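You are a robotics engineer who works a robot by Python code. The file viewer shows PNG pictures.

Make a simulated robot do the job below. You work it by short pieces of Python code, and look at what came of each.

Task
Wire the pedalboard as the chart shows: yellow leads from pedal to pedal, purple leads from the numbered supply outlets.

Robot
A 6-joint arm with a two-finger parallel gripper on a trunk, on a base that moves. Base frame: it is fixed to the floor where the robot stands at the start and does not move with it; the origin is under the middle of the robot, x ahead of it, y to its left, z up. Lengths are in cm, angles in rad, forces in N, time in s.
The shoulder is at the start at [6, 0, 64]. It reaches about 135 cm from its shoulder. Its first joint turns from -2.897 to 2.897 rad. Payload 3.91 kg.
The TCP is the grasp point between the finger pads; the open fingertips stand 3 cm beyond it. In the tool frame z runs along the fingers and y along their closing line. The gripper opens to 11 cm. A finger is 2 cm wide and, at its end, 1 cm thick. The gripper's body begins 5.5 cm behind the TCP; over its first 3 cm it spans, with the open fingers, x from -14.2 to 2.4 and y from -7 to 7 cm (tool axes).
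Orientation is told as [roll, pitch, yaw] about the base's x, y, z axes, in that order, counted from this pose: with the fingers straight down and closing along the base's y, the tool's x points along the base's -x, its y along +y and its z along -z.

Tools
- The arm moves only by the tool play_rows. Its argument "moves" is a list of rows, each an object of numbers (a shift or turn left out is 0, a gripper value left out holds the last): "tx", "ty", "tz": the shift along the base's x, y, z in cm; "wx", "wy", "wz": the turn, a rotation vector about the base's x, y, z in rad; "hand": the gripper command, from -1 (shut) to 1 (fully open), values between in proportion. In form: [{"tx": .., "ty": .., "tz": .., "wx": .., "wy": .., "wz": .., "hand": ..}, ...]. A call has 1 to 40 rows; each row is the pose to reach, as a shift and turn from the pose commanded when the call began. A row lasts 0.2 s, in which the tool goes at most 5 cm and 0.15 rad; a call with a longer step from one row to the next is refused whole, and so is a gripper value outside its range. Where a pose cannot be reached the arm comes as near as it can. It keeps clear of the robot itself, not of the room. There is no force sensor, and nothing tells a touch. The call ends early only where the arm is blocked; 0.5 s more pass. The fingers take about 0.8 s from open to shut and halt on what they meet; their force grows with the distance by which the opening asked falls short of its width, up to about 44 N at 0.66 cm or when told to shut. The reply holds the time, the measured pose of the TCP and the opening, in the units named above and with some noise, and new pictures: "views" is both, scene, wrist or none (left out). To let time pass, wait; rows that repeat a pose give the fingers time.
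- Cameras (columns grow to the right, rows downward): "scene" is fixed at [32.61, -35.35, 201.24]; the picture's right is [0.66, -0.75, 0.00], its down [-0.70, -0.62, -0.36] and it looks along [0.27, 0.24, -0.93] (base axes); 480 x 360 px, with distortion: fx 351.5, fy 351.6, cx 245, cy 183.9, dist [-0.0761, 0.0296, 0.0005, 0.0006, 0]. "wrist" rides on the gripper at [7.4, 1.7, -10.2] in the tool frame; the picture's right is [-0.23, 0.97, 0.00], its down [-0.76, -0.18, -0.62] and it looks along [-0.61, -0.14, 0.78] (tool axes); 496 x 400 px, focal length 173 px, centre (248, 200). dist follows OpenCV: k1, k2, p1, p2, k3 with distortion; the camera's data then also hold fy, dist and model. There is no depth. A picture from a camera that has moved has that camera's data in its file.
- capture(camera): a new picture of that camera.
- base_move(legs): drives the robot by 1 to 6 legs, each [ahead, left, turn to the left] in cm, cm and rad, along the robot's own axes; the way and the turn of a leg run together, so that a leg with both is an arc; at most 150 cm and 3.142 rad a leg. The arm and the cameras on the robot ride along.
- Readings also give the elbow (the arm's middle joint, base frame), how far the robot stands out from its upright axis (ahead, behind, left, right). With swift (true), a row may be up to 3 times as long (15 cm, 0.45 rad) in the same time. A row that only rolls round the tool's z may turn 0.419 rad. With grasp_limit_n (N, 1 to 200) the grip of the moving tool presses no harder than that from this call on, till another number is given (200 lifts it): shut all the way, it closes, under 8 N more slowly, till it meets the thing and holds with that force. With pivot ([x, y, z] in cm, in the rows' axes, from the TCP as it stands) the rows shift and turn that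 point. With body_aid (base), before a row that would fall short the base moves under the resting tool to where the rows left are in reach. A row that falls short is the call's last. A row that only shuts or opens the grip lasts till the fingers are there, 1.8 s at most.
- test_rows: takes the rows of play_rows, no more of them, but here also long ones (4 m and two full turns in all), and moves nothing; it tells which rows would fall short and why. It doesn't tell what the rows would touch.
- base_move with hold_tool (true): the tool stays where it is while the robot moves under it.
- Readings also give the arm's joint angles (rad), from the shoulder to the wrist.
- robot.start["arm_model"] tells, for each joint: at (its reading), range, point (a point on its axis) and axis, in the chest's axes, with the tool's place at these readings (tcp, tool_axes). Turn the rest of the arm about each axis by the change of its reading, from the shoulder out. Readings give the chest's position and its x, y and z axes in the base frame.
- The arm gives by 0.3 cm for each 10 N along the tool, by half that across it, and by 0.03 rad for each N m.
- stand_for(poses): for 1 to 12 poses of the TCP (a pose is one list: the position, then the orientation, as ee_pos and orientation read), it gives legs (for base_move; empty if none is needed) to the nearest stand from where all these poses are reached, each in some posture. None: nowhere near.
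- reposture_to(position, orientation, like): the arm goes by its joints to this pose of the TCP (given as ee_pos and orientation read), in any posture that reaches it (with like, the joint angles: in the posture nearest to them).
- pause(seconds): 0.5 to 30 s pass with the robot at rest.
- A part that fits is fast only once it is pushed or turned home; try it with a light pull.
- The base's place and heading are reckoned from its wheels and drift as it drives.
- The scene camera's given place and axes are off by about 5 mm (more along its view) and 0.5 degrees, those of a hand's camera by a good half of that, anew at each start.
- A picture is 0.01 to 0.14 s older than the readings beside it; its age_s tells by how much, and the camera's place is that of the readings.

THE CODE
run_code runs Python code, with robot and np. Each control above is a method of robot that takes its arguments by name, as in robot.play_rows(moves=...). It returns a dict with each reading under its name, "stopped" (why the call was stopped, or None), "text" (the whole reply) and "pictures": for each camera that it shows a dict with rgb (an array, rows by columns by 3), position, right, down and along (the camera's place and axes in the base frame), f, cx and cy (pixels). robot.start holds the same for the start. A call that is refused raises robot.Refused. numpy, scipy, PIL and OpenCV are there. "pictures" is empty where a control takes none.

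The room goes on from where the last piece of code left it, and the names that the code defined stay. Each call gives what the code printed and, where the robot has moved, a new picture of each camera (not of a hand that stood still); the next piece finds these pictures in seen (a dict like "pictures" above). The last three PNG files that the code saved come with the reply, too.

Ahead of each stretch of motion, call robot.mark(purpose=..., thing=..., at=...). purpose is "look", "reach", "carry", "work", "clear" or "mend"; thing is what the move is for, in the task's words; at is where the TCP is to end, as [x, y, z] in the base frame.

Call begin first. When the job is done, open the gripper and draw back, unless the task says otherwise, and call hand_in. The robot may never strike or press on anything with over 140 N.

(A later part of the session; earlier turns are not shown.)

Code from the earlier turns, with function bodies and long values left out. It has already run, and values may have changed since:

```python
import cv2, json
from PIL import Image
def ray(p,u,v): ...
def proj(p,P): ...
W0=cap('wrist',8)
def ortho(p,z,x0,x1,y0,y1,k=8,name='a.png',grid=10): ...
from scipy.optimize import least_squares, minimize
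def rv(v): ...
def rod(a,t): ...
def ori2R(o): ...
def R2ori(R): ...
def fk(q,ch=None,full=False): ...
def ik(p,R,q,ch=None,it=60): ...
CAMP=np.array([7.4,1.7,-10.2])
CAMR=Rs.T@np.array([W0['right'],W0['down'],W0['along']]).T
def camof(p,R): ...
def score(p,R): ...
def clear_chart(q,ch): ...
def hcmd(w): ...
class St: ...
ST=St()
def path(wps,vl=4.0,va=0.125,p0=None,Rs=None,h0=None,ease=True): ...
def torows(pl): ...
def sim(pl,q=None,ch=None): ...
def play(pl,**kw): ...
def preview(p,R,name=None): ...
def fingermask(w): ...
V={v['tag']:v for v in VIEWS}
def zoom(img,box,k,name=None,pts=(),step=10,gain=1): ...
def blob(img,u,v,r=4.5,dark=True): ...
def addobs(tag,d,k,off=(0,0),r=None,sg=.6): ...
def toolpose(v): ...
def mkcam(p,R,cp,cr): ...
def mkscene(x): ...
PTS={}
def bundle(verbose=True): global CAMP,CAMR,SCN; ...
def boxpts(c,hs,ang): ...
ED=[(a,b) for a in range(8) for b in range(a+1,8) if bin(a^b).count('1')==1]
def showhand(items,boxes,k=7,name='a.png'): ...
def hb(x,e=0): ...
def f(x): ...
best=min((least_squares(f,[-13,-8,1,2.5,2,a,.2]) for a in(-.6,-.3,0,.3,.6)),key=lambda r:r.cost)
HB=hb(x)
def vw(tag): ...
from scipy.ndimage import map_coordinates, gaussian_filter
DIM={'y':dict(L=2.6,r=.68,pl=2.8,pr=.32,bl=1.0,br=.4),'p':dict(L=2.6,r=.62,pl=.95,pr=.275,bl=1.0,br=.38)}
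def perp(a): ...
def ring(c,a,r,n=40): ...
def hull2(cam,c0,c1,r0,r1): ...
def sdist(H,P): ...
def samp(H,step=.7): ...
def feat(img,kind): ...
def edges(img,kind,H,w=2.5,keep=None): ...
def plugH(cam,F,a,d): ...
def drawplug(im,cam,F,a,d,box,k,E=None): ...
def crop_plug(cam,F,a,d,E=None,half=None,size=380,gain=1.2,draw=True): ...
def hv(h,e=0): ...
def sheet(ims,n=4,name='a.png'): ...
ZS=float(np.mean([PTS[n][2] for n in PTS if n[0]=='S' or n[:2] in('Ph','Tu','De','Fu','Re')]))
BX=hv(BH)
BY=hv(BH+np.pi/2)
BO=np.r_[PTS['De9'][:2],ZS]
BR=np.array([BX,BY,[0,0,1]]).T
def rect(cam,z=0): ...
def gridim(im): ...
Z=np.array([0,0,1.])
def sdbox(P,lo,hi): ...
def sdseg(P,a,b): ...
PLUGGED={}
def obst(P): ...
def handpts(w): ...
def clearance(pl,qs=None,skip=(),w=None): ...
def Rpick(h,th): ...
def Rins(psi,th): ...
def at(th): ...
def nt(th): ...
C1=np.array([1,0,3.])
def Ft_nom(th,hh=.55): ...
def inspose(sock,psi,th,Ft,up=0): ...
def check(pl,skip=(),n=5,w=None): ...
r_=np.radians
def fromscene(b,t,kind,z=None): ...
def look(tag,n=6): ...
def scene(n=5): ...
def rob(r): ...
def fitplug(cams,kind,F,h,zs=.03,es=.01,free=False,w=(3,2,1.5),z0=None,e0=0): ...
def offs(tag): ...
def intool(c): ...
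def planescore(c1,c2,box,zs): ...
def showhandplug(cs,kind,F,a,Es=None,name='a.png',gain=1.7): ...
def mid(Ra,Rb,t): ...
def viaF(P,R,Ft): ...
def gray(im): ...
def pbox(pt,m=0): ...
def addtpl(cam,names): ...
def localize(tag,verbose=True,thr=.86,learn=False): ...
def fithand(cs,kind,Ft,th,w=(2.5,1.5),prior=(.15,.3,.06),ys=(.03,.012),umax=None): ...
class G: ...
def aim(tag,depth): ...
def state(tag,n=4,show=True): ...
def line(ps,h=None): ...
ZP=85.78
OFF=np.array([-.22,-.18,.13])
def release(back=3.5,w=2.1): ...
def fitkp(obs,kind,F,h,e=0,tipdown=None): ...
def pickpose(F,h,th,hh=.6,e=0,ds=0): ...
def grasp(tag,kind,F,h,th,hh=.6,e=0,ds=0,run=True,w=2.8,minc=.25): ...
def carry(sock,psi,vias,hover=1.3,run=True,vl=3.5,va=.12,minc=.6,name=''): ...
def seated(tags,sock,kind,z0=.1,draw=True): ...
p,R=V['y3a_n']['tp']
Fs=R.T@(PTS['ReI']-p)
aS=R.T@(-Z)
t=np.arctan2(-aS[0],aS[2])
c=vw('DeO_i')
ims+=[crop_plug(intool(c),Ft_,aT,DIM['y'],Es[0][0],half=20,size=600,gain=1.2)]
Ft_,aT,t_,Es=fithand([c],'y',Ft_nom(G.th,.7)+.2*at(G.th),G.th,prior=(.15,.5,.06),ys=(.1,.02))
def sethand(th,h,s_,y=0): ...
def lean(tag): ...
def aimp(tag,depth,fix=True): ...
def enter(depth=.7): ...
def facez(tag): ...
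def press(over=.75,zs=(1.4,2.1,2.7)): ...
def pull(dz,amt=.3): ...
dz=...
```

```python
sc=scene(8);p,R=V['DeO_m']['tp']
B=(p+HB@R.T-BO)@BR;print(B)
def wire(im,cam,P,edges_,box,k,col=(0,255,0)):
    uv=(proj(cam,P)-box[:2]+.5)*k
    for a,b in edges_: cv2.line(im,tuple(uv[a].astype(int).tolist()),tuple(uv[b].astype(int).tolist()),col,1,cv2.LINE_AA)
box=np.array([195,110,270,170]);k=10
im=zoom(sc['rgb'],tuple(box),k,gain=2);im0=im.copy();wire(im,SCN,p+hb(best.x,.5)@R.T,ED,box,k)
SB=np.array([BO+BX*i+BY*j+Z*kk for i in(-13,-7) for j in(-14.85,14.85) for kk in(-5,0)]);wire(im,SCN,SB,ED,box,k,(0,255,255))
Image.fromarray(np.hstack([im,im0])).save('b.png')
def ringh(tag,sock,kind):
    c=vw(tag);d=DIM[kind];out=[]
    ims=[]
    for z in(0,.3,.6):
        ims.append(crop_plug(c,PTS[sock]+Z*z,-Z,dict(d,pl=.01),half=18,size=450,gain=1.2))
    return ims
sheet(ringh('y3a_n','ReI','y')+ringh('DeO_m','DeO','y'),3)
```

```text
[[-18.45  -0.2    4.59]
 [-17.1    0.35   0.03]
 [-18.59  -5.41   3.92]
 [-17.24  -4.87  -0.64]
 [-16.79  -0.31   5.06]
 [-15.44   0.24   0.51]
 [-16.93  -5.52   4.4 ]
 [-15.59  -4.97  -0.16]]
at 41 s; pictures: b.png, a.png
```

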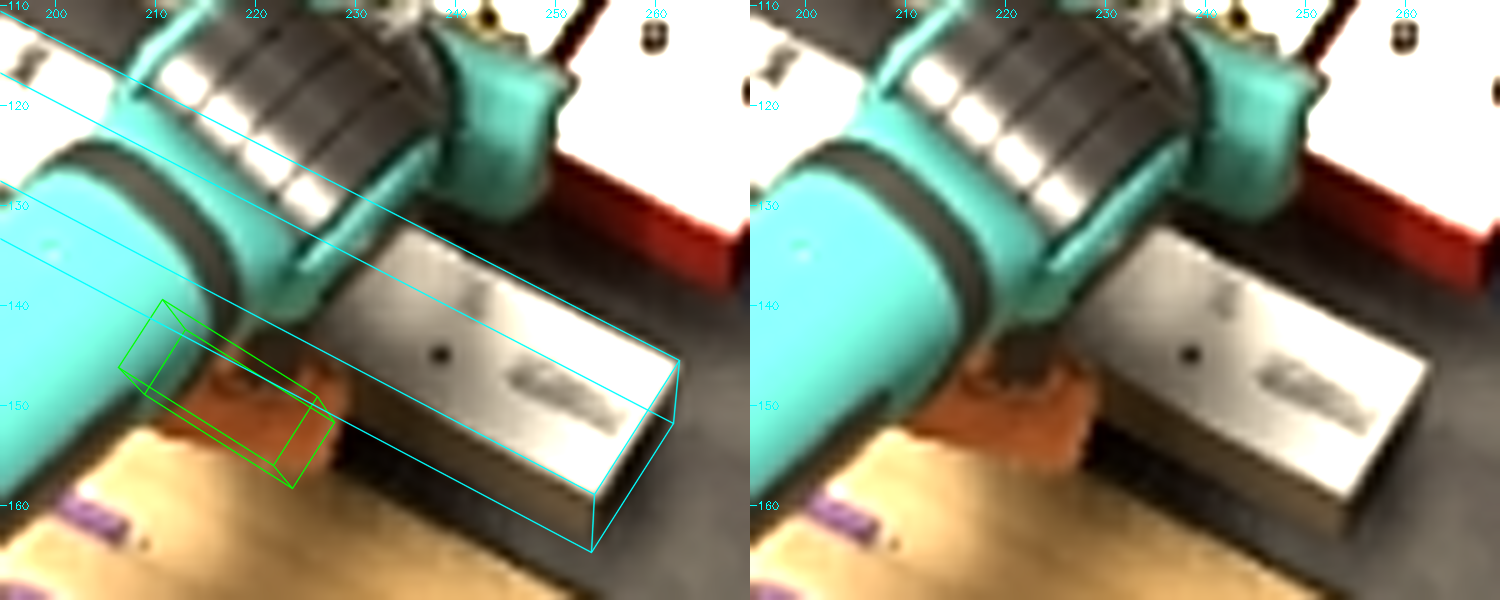

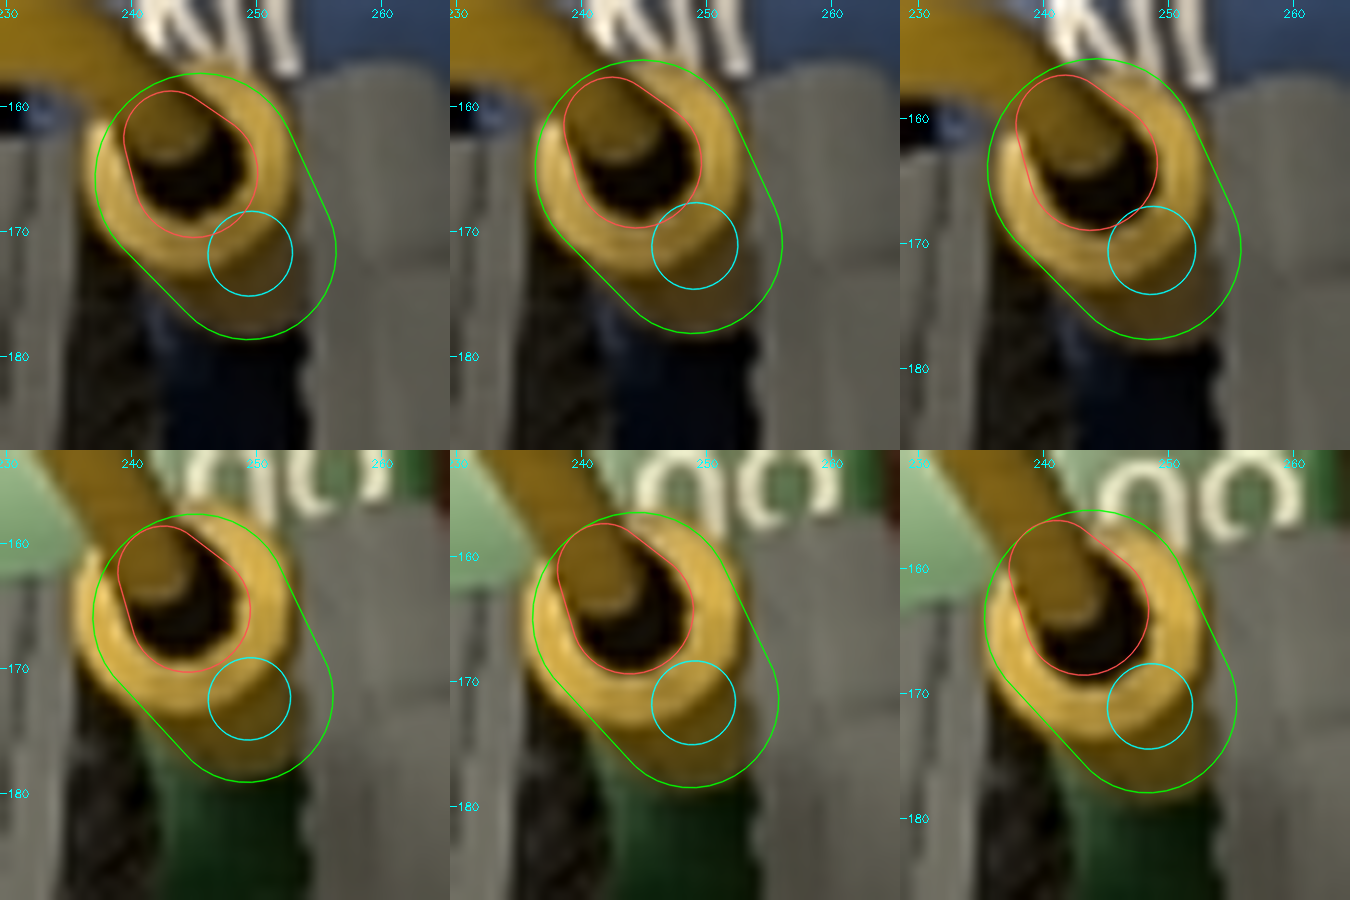

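```python
def strip(tags,box=(228,150,264,190),k=10,gain=1.25,name='a.png'):
    ims=[]
    for t in tags:
        im=zoom(V[t]['rgb'],box,k,step=5,gain=gain);cv2.putText(im,t,(40,im.shape[0]-6),0,.6,(255,255,255),1);ims.append(im)
    sheet(ims,4,name)
strip(['y3a_i','y3a_j','y3a_k','y3a_n','DeO_i','DeO_j','DeO_k','DeO_m'])
def ringfit(tag,kind='y'):
    img=V[tag]['rgb'];g=img[...,0]*.5+img[...,1]*.5;c=np.array([244.4,164.6]);out=[]
    for rr,sg,angs in((4.6,1,np.r_[-20:200:8]),(8.6,-1,np.r_[-75:-25:5,40:185:5])):
        P=[]
        for a in np.radians(angs):
            o=np.arange(rr-2.2,rr+2.2,.1);dv=np.array([np.cos(a),np.sin(a)]);pr=map_coordinates(g,[c[1]+o*dv[1],c[0]+o*dv[0]],order=3);j=np.argmax(sg*np.gradient(pr));P.append(c+o[j]*dv)
        P=np.array(P);x=least_squares(lambda x:np.linalg.norm(P-x[:2],axis=1)-x[2],[*c,rr],loss='soft_l1',f_scale=.2).x;out.append(x)
    print(tag,out[0],out[1])
for t in ['y3a_i','y3a_j','y3a_k','y3a_n','DeO_i','DeO_j','DeO_k','DeO_m']: ringfit(t)
print(ST.last['text'])
```

```text
y3a_i [244.55 164.42   4.87] [244.79 164.67   8.55]
y3a_j [244.5  164.24   4.88] [244.59 164.26   8.64]
y3a_k [244.47 164.2    4.87] [244.56 164.39   8.59]
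y3a_n [244.47 164.08   4.88] [244.55 164.36   8.56]
DeO_i [243.68 163.8    4.84] [243.72 164.06   8.78]
DeO_j [243.69 163.79   4.85] [243.65 164.31   8.56]
DeO_k [243.79 164.5    4.86] [243.91 164.82   8.64]
DeO_m [243.8  164.5    4.85] [243.88 164.85   8.65]
clock: 41.4
ee_pos: [81.54, 10.21, 95.24]
orientation: [-0.007, 0.748, -2.85]
grip_width: 1.25
joint angles: [-0.098, 0.068, 0.0, 1.812, 0.272, 0.538, 2.765]
elbow: [14.76, 0.83, 122.7]
joints allow a turn about the tool's z of: [0.175, -5.76]
robot x, y, heading: [-0.11, 0.27, -0.002]
stands out: [84.6, 30.5, 30.5, 30.5]
chest position: [6.15, -0.02, 63.92]
chest axes: [[1.0, -0.0002, -0.0034], [0.0002, 1.0, -0.0004], [0.0034, 0.0004, 1.0]]
at 41 s; pictures: a.png
```

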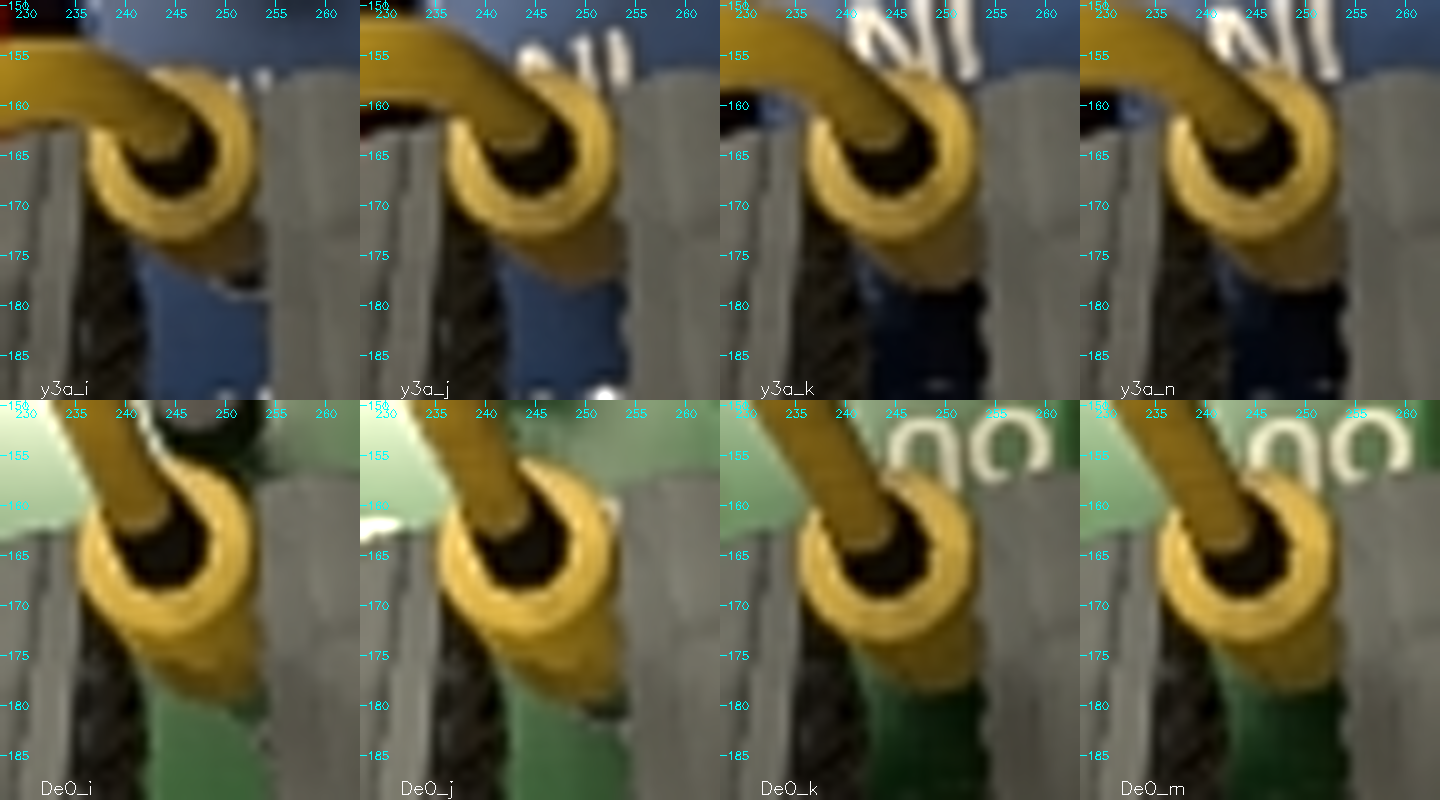

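```python
p,R=V['DeO_m']['tp'];o,w=offs('DeO_j')
robot.mark(purpose='mend',thing='yellow plug in DELAY OUT',at=(p-o).tolist())
Rc=rv(-w)@R
Rn=Rins(r_(17),r_(39.5));Pp=PTS['DeO']+Z*1.9;loc=R.T@(Pp-p)
pn=Pp-Rn@loc
play([(p-o,Rc,-1.0),(p-o,Rc,hcmd(2.0)),(pn-o,rv(-w)@Rn,hcmd(2.0))])
c=look('DeO_o');localize('DeO_o');strip(['DeO_m','DeO_o'],name='b.png');ringfit('DeO_o')
sheet(ringh('DeO_o','DeO','y'),3)
```

```text
t 42.7 pos [81.7, 10.14, 95.56] err [-0.18 -0.12  0.23] rot err(deg) [-0.09 -0.24 -0.05] grip 2.07 q [-0.1   0.08  0.    1.78  0.22  0.6   2.81] stopped None
loc DeO_o 26 pts, median err 0.05 corr [-0.16 -0.12 -0.05] [-0.06  0.02 -0.05] actual-cmd [-0.37 -0.21  0.11] [-0.15 -0.2  -0.09]
DeO_o [242.59 165.15   4.71] [242.4  165.19   8.7 ]
at 43 s; pictures: scene, wrist, b.png, a.png
```

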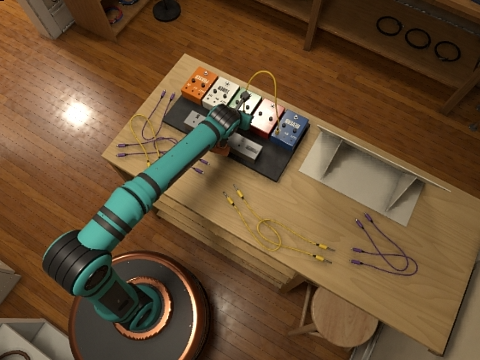

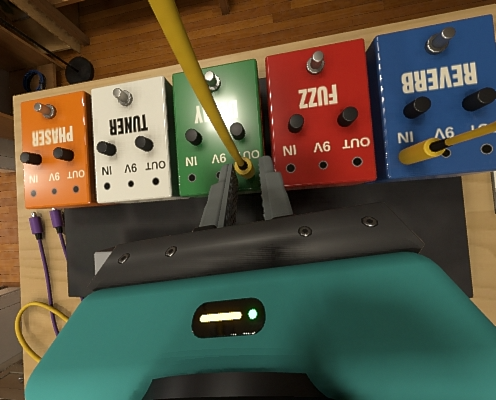

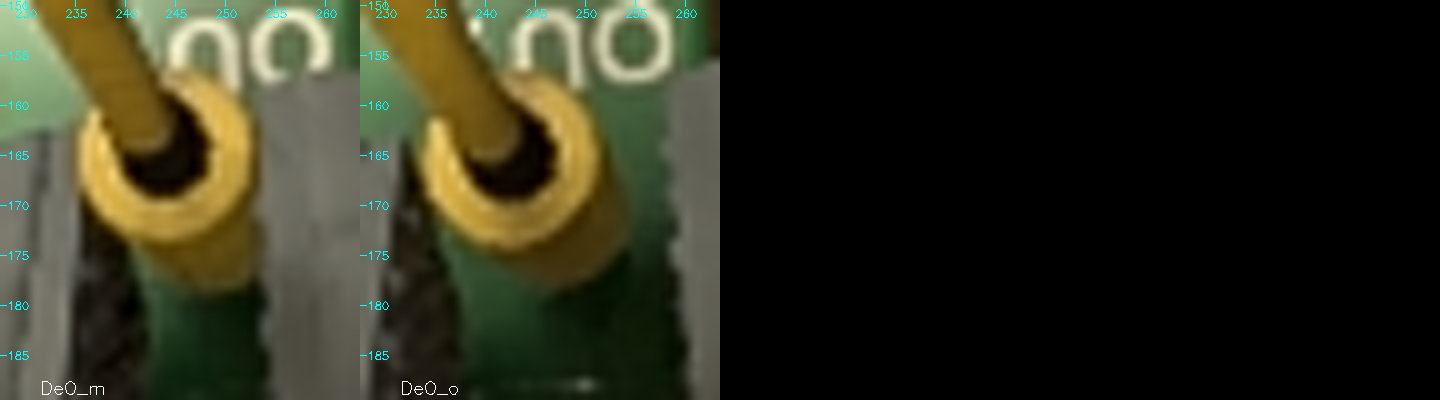

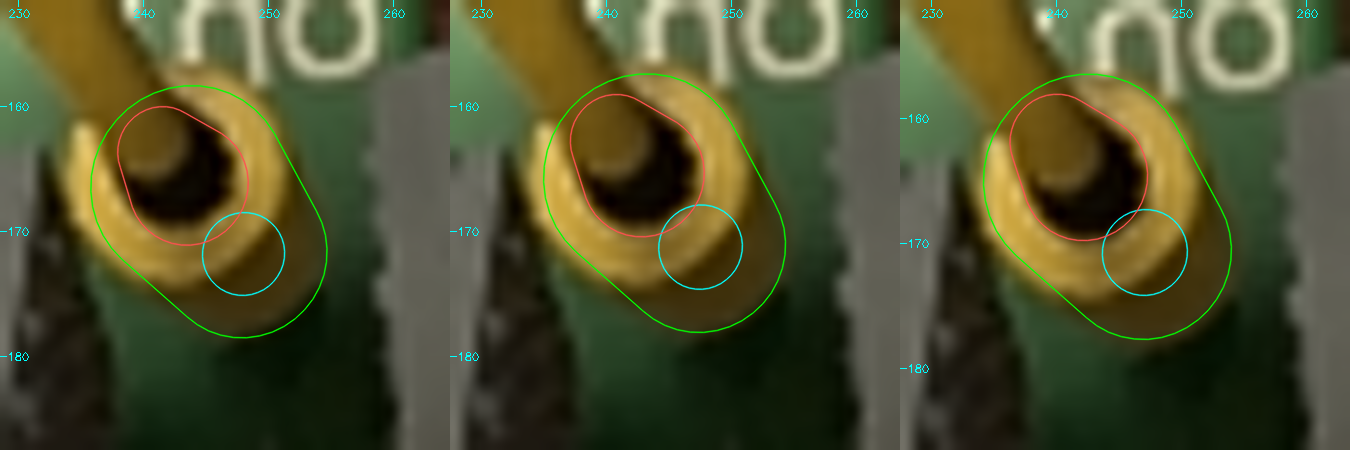

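```python
p,R=V['DeO_o']['tp'];print('C1 over top',(p+R@C1-PTS['DeO']),'plug in tool',R.T@(PTS['DeO']+Z*.5-p))
q=ST.p+R[:,1]*(R.T@(PTS['DeO']+Z*2-p))[1]
play([(q,ST.R,ST.h),(q,ST.R,-1.),(q-Z*.5,ST.R,-1.),(q-Z*.9,ST.R,-1.),(q-Z*1.2,ST.R,-1.)])
c=look('DeO_p');p,R=localize('DeO_p');print('C1 over top',(p+R@C1-PTS['DeO']));ringfit('DeO_p');strip(['y3a_n','DeO_m','DeO_o','DeO_p'],name='b.png')
sheet(ringh('DeO_p','DeO','y'),3)
for t in('y3a_k','y3a_n','DeO_k','DeO_m','DeO_o','DeO_p'):
    p,R=V[t]['tp'];print(t,(p+R@C1)[2]-ZS,np.degrees(np.arccos(-R[2,2])))
```

```text
C1 over top [ 0.56 -0.02  2.47] plug in tool [-0.67 -0.19  4.16]
t 44.3 pos [81.67, 10.24, 94.66] err [-0.16 -0.2   0.53] rot err(deg) [-0.31 -0.25 -0.12] grip 1.23 q [-0.1   0.08  0.    1.8   0.21  0.58  2.81] stopped None
loc DeO_p 24 pts, median err 0.06 corr [-0.14 -0.04  0.03] [ 0.01  0.01 -0.05] actual-cmd [-0.32 -0.22  0.5 ] [-0.32 -0.33 -0.17]
C1 over top [0.56 0.14 1.66]
DeO_p [243.94 164.79   4.88] [244.12 165.23   8.72]
y3a_k 2.0048931882653704 41.657279209122926
y3a_n 2.001711286471547 41.011789520351186
DeO_k 2.4418461212477496 42.642308275674566
DeO_m 2.4649638293253986 42.8875599735572
DeO_o 2.4724574468712888 40.05372439024827
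DeO_p 1.667289342388628 40.12818603807694
at 44 s; pictures: scene, wrist, b.png, a.png
```

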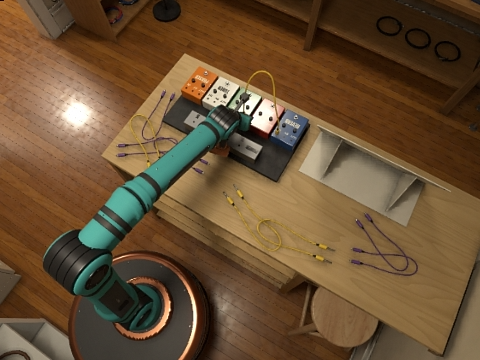

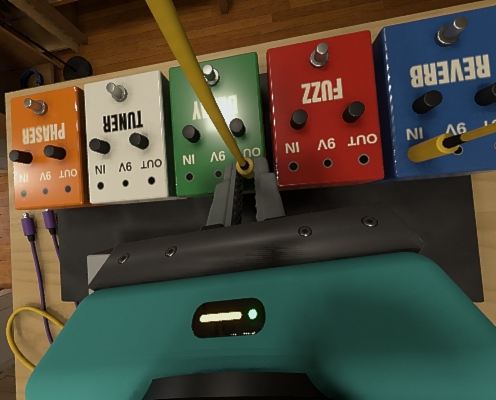

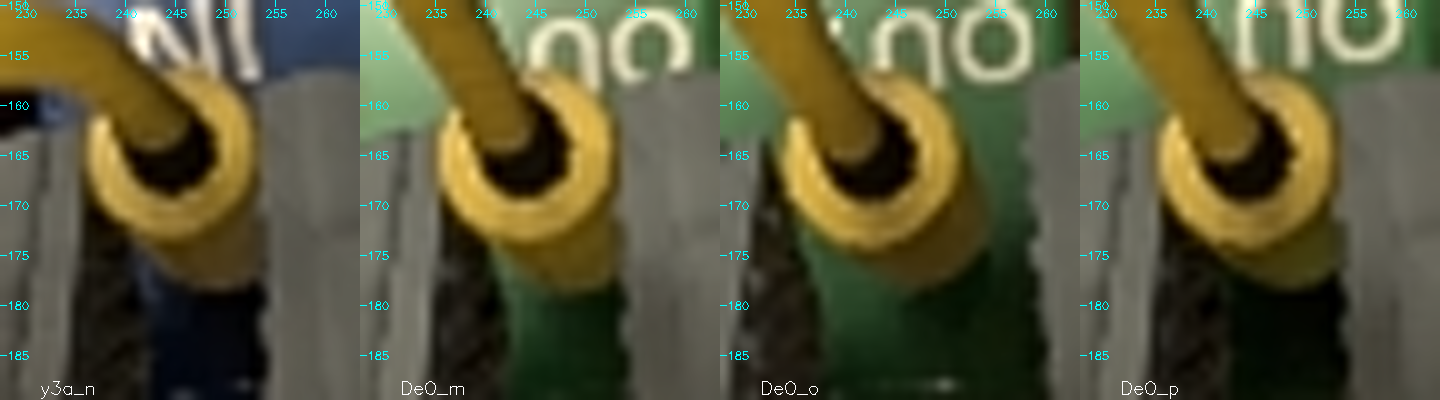

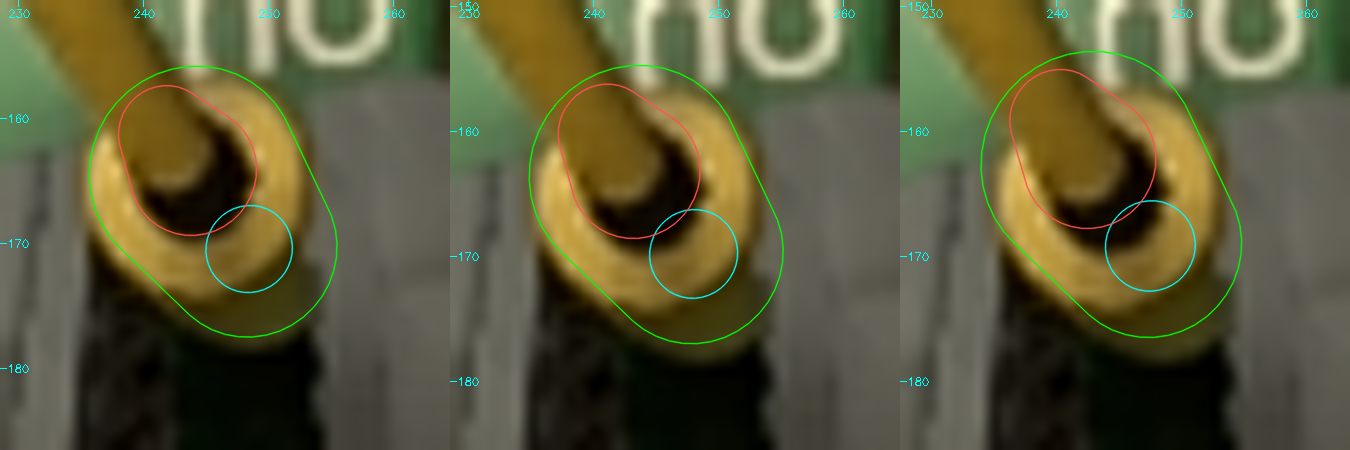

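```python
def ringfit(tag,kind='y',c=(244.2,164.6),verbose=True):
    img=V[tag]['rgb'];g=img[...,0]*.5+img[...,1]*.5;c=np.array(c,float)
    for it in range(2):
        out=[]
        for rr,sg,angs in((4.6,1,np.r_[-20:200:8]),(8.6,-1,np.r_[-75:-25:5,40:185:5])):
            P=[]
            for a in np.radians(angs):
                o=np.arange(rr-2.2,rr+2.2,.1);dv=np.array([np.cos(a),np.sin(a)]);pr=map_coordinates(g,[c[1]+o*dv[1],c[0]+o*dv[0]],order=3);j=np.argmax(sg*np.gradient(pr));P.append(c+o[j]*dv)
            P=np.array(P);x=least_squares(lambda x:np.linalg.norm(P-x[:2],axis=1)-x[2],[*c,rr],loss='soft_l1',f_scale=.2).x;out.append(x)
        c=(out[0][:2]+out[1][:2])/2
    o,d=ray(mkcam(np.zeros(3),np.eye(3),CAMP,CAMR),*c);P=o+d*(YOFF-o[1])/d[1]
    if verbose:
        p,R=V[tag]['tp'];print(tag,out[0],out[1],'ring in tool',P,'ring over top',((p+R@P)[2]-ZS).round(2))
    return P
YOFF=0
for t in ['y3a_i','y3a_k','y3a_n','DeO_i','DeO_k','DeO_m','DeO_p']: ringfit(t)
play(line([ST.p-Z*.3]));look('DeO_q');p,R=localize('DeO_q');print('C1',(p+R@C1)[2]-ZS)
dz=offs('DeO_q')[0][2]-.11
play(line([ST.p+Z*dz*.6,ST.p+Z*(dz+.28)]));look('DeO_r');p,R=localize('DeO_r');print('C1',(p+R@C1)[2]-ZS);ringfit('DeO_r');
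```

```text
y3a_i [244.52 164.39   4.88] [244.74 164.67   8.53] ring in tool [1.04 0.   2.08] ring over top 6.34
y3a_k [244.43 164.15   4.9 ] [244.56 164.38   8.59] ring in tool [1.09 0.   2.05] ring over top 2.77
y3a_n [244.44 164.05   4.9 ] [244.55 164.35   8.57] ring in tool [1.09 0.   2.06] ring over top 2.77
DeO_i [243.66 163.73   4.9 ] [243.76 164.09   8.73] ring in tool [1.31 0.   1.67] ring over top 6.88
DeO_k [243.81 164.53   4.83] [243.87 164.93   8.57] ring in tool [1.27 0.   1.62] ring over top 3.64
DeO_m [243.8  164.52   4.83] [243.85 164.93   8.56] ring in tool [1.27 0.   1.61] ring over top 3.67
DeO_p [243.98 164.88   4.83] [244.12 165.23   8.74] ring in tool [1.21 0.   1.68] ring over top 2.81
t 44.9 pos [81.67, 10.25, 94.62] err [-0.16 -0.19  0.79] rot err(deg) [-0.31 -0.25 -0.12] grip 1.23 q [-0.1   0.08  0.    1.8   0.21  0.58  2.81] stopped None
loc DeO_q 24 pts, median err 0.07 corr [-0.14 -0.05  0.04] [ 0.01  0.01 -0.05] actual-cmd [-0.32 -0.22  0.77] [-0.33 -0.31 -0.17]
C1 1.6372781855758518
t 45.6 pos [81.72, 10.26, 94.64] err [-0.11 -0.18 -0.14] rot err(deg) [-0.44  0.31 -0.25] grip 1.23 q [-0.1   0.08  0.    1.79  0.21  0.59  2.82] stopped None
loc DeO_r 24 pts, median err 0.08 corr [-0.1  -0.07 -0.01] [-0.05  0.02  0.08] actual-cmd [-0.26 -0.2  -0.14] [-0.51  0.36 -0.18]
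C1 1.63693211371141
DeO_r [243.99 164.88   4.83] [244.13 165.24   8.73] ring in tool [1.21 0.   1.69] ring over top 2.78
at 46 s; pictures: scene, wrist
```

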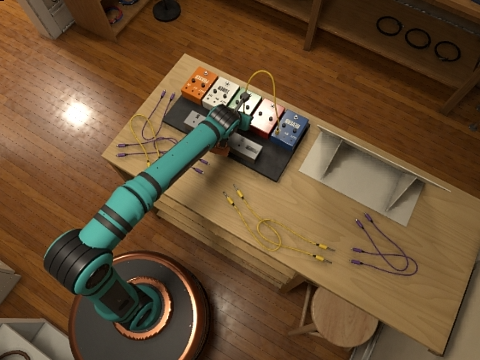

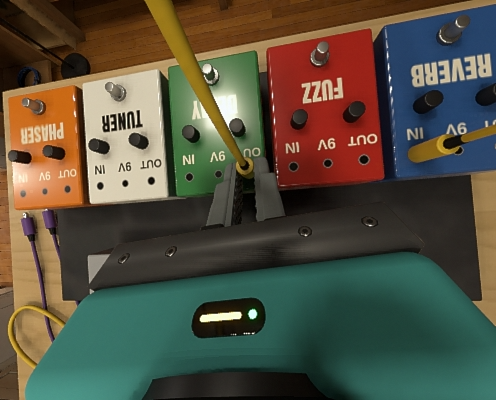

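```python
YOFF=-.02
for t in ['y3a_n','DeO_r']: ringfit(t)
sc=scene(8)
zoom(sc['rgb'],(0,150,240,360),5.5,'a.png',step=20,gain=1.5);
ortho(dict(SCN,rgb=sc['rgb']*1.4),0,-80,120,-130,140,5,'b.png',20);
a=zoom(V['C']['rgb'],(0,120,200,400),4,step=20,gain=1.8);b=zoom(W0['rgb'],(0,0,200,280),4,step=20,gain=1.8);Image.fromarray(np.hstack([a,b])).save('c.png')
```

```text
y3a_n [244.44 164.05   4.9 ] [244.55 164.35   8.57] ring in tool [ 1.01 -0.02  2.21] ring over top 2.61
DeO_r [243.99 164.88   4.83] [244.13 165.24   8.73] ring in tool [ 1.13 -0.02  1.83] ring over top 2.62
at 46 s; pictures: a.png, b.png, c.png
```

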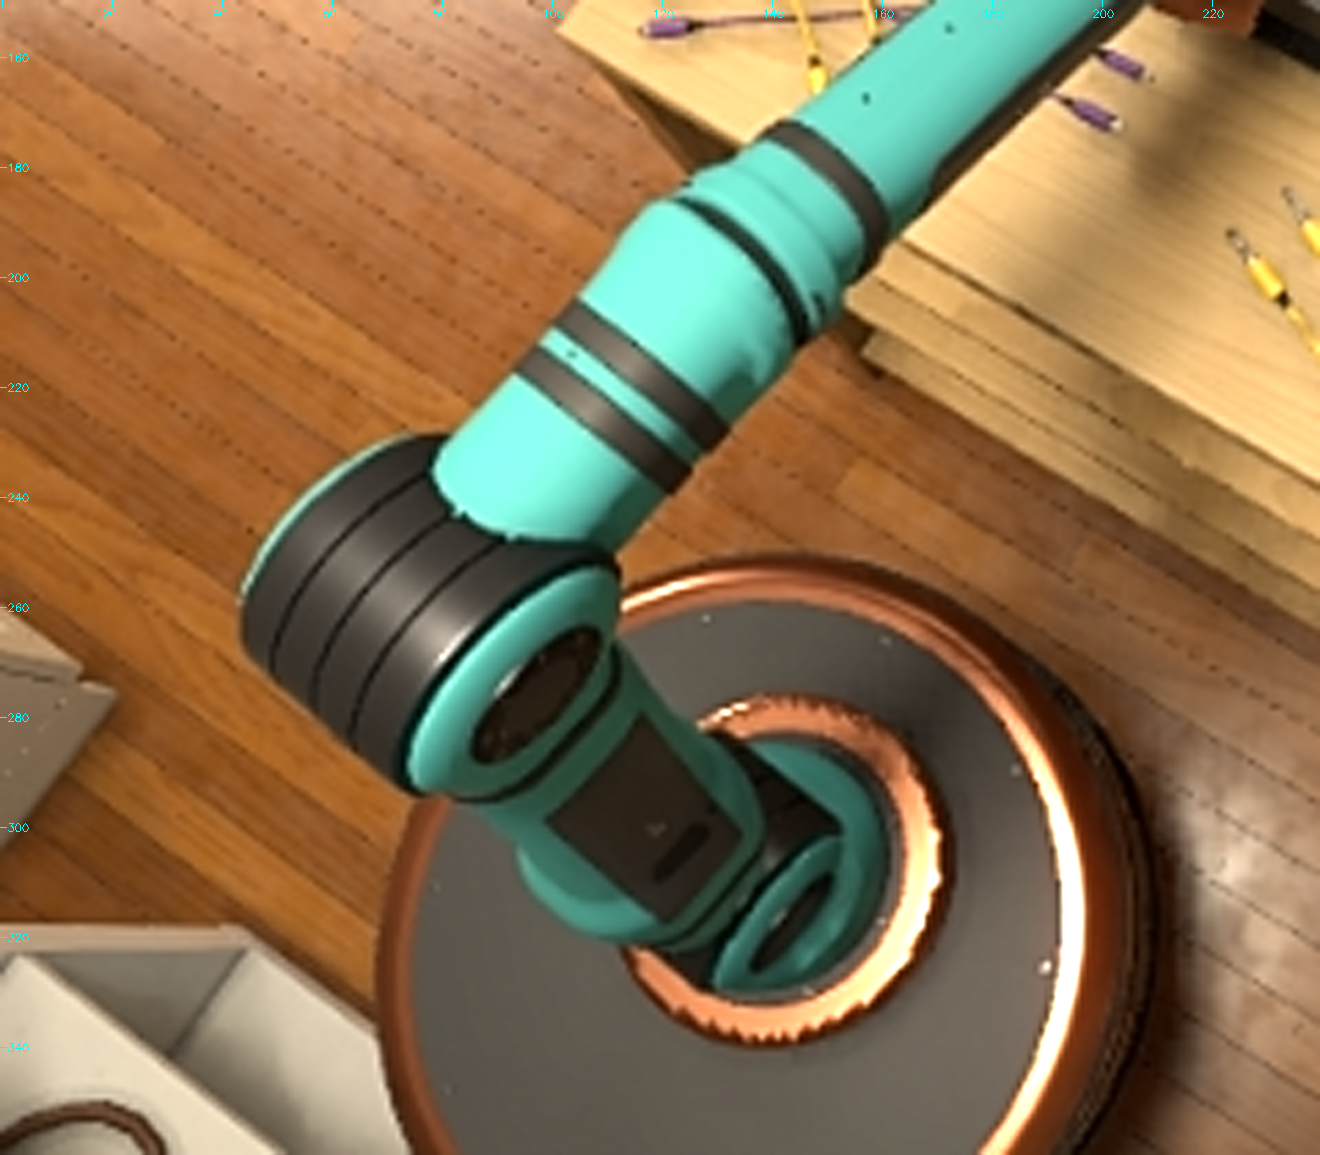

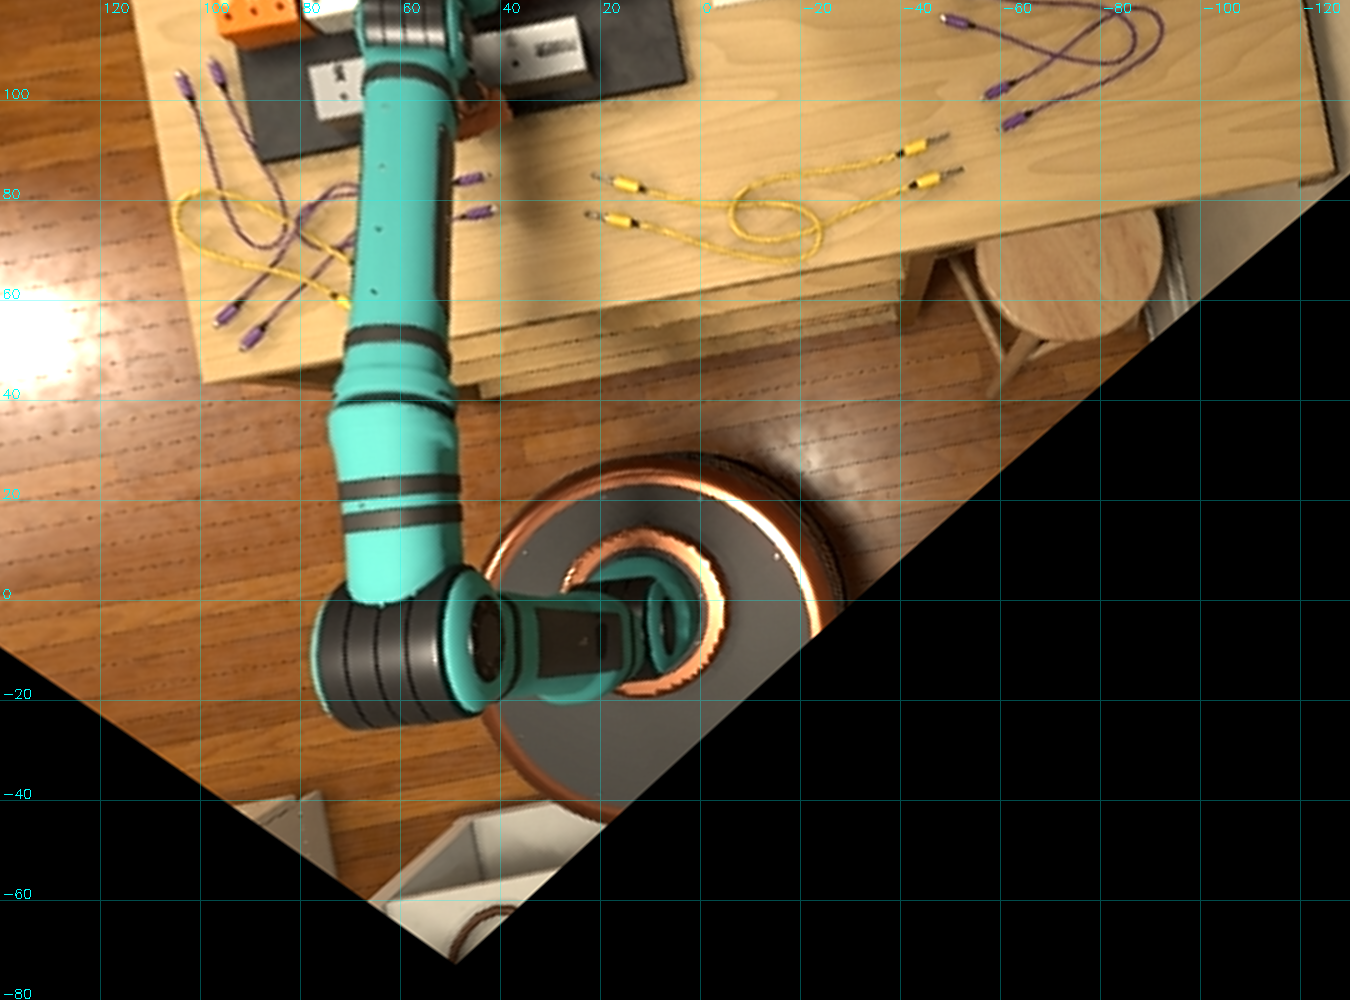

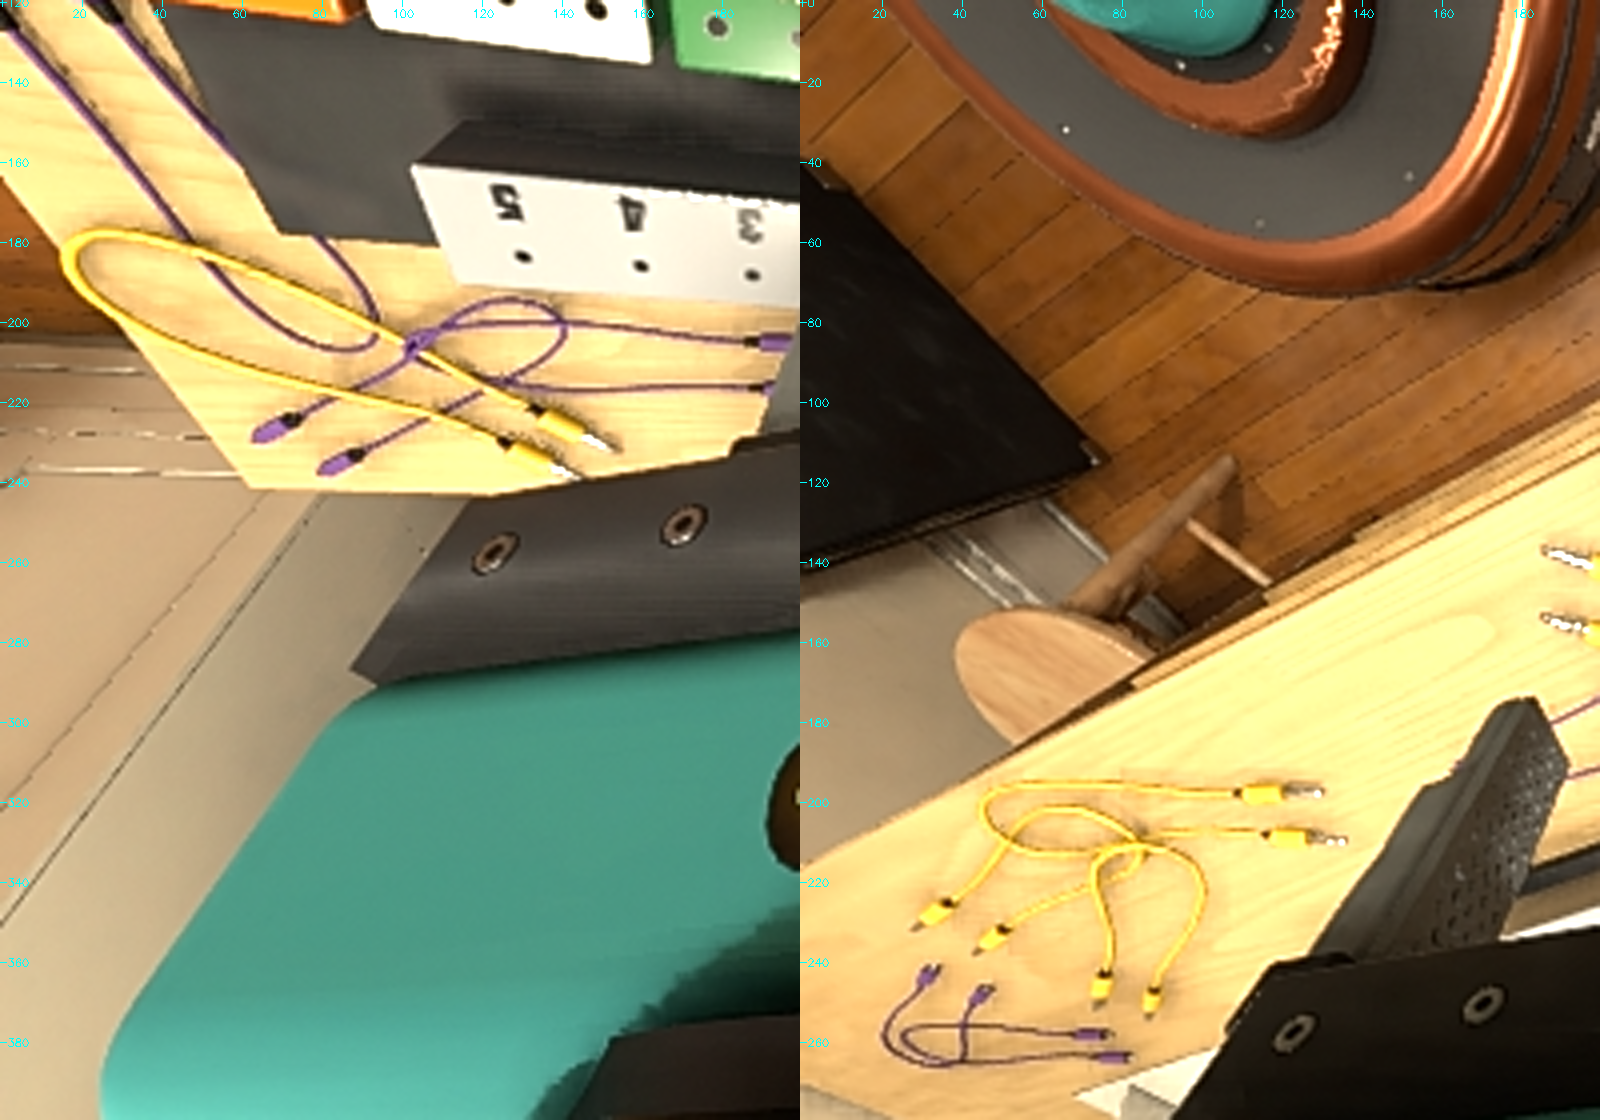

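```python
PLUGGED['DeO']='y'
S_AIM=1.88
def Ft_nom(th,hh=.6): return C1+hh*nt(th)+S_AIM*at(th)
def release(w=2.1,amt=.25):
    p=ST.p-Z*amt
    return [(p,ST.R.copy(),ST.h),(p,ST.R.copy(),hcmd(w))],p,ST.R[:,2]
def goto_pick(tag,F,h,th,vias,e=0,up_=5.5,rel=True,run=True,name='',w=2.8,minc=1.0,vl=4.2,va=.13,back=3.5):
    pg,Rg=pickpose(F,h,th,.6,e);hov=(pg+Z*up_-hv(h)*.5-OFF,Rg,hcmd(w))
    vv=[(np.array(P,float),mid(ST.R,Rg,t) if np.isscalar(t) else t,hcmd(w)) for P,t in vias]
    if rel:
        pl0,p,zt=release();pl=pl0+path([(p-zt*back,ST.R,hcmd(2.1))]+vv+[hov],p0=p,h0=hcmd(2.1),vl=vl,va=va);k=4
    else: pl=path(vv+[hov],vl=vl,va=va);k=0
    qs,es=sim(pl);cl=clearance(pl[k:],qs[k:]);qg,eg=sim([(pg,Rg,0)],qs[-1])
    print(len(pl),'rows; ik',es.max().round(2),eg.round(2),'q',qs[-1],qg[0],'max',np.abs(qs[:,4:]).max(0),'dq',np.abs(np.diff(qs,axis=0)).max().round(2),'\n',cl[:4],'\n at grasp',clearance([(pg,Rg,hcmd(w))],qg)[:5])
    t=robot.test_rows(moves=torows((pl+[(pg,Rg,hcmd(w))])[:40]))['text']
    if 'every row' not in t or cl[0][0]<minc or es.max()>.5 or len(pl)>40: print('NOT RUN',t);return None
    if not run: return None
    robot.mark(purpose='reach',thing=name,at=pg.tolist());play(pl);c=look(tag);return c
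def measure(c,kind,F,h,sc=None,e=0,zs=.03,es=.012,w=(4,2.5,1.5)):
    F,a,d,Es,x=fitplug([c],kind,F,h,zs=zs,es=es,e0=e,w=w);print('fit F',F,'heading',np.degrees(x[3]).round(1),'elev',np.degrees(x[4]).round(1))
    ims=[crop_plug(c,F,a,d,Es[0][0],size=500,gain=1.7),crop_plug(c,F,a,d,size=500,draw=False,gain=1.7)]
    if sc: ims.append(crop_plug(sc,F,a,d,size=500))
    sheet(ims,3);return F,x[3],x[4]
TH=r_(38);sc0=scene(8)
F,h=fromscene((313,255.3),(331.5,262.5),'y',ZP)
c=goto_pick('y4b_h',F,h,TH,[([73,4,103],.12),([64,-20,101],.6)],name='yellow lead for TUNER OUT to FUZZ IN, first plug')
if c:
    Fg,hg,eg=measure(c,'y',F,h,sc0);sc=scene();zoom(sc['rgb'],(170,50,400,290),5.5,'c.png')
```

```text
len 6.42 of 6.4 F [ 62.61 -42.66  85.78] heading -70.7
21 rows; ik 0.01 [0.] q [ 0.43 -0.02  0.    2.   -1.02  0.72  1.45] [ 0.45  0.01  0.    2.07 -1.13  0.67  1.58] max [1.02 1.13 2.81] dq 0.13 
 [(5.42, 'tip', 'table', 16), (6.9, 'finger', 'table', 16), (6.94, 'camera', 'table', 16), (7.24, 'tip', 'supply', 0)] 
 at grasp [(0.05, 'tip', 'table', 0), (1.53, 'finger', 'table', 0), (1.57, 'camera', 'table', 0), (4.36, 'palm', 'table', 0), (7.1, 'wrist', 'table', 0)]
t 50.9 pos [61.24, -38.66, 93.4] err [-0.22 -0.08  0.22] rot err(deg) [ 0.24  0.12 -0.13] grip 2.84 q [ 0.44 -0.03  0.    2.   -1.01  0.72  1.44] stopped None
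fit F [ 62.73 -42.93  85.79] heading -72.2 elev 0.2
at 51 s; pictures: scene, wrist, a.png, c.png
```

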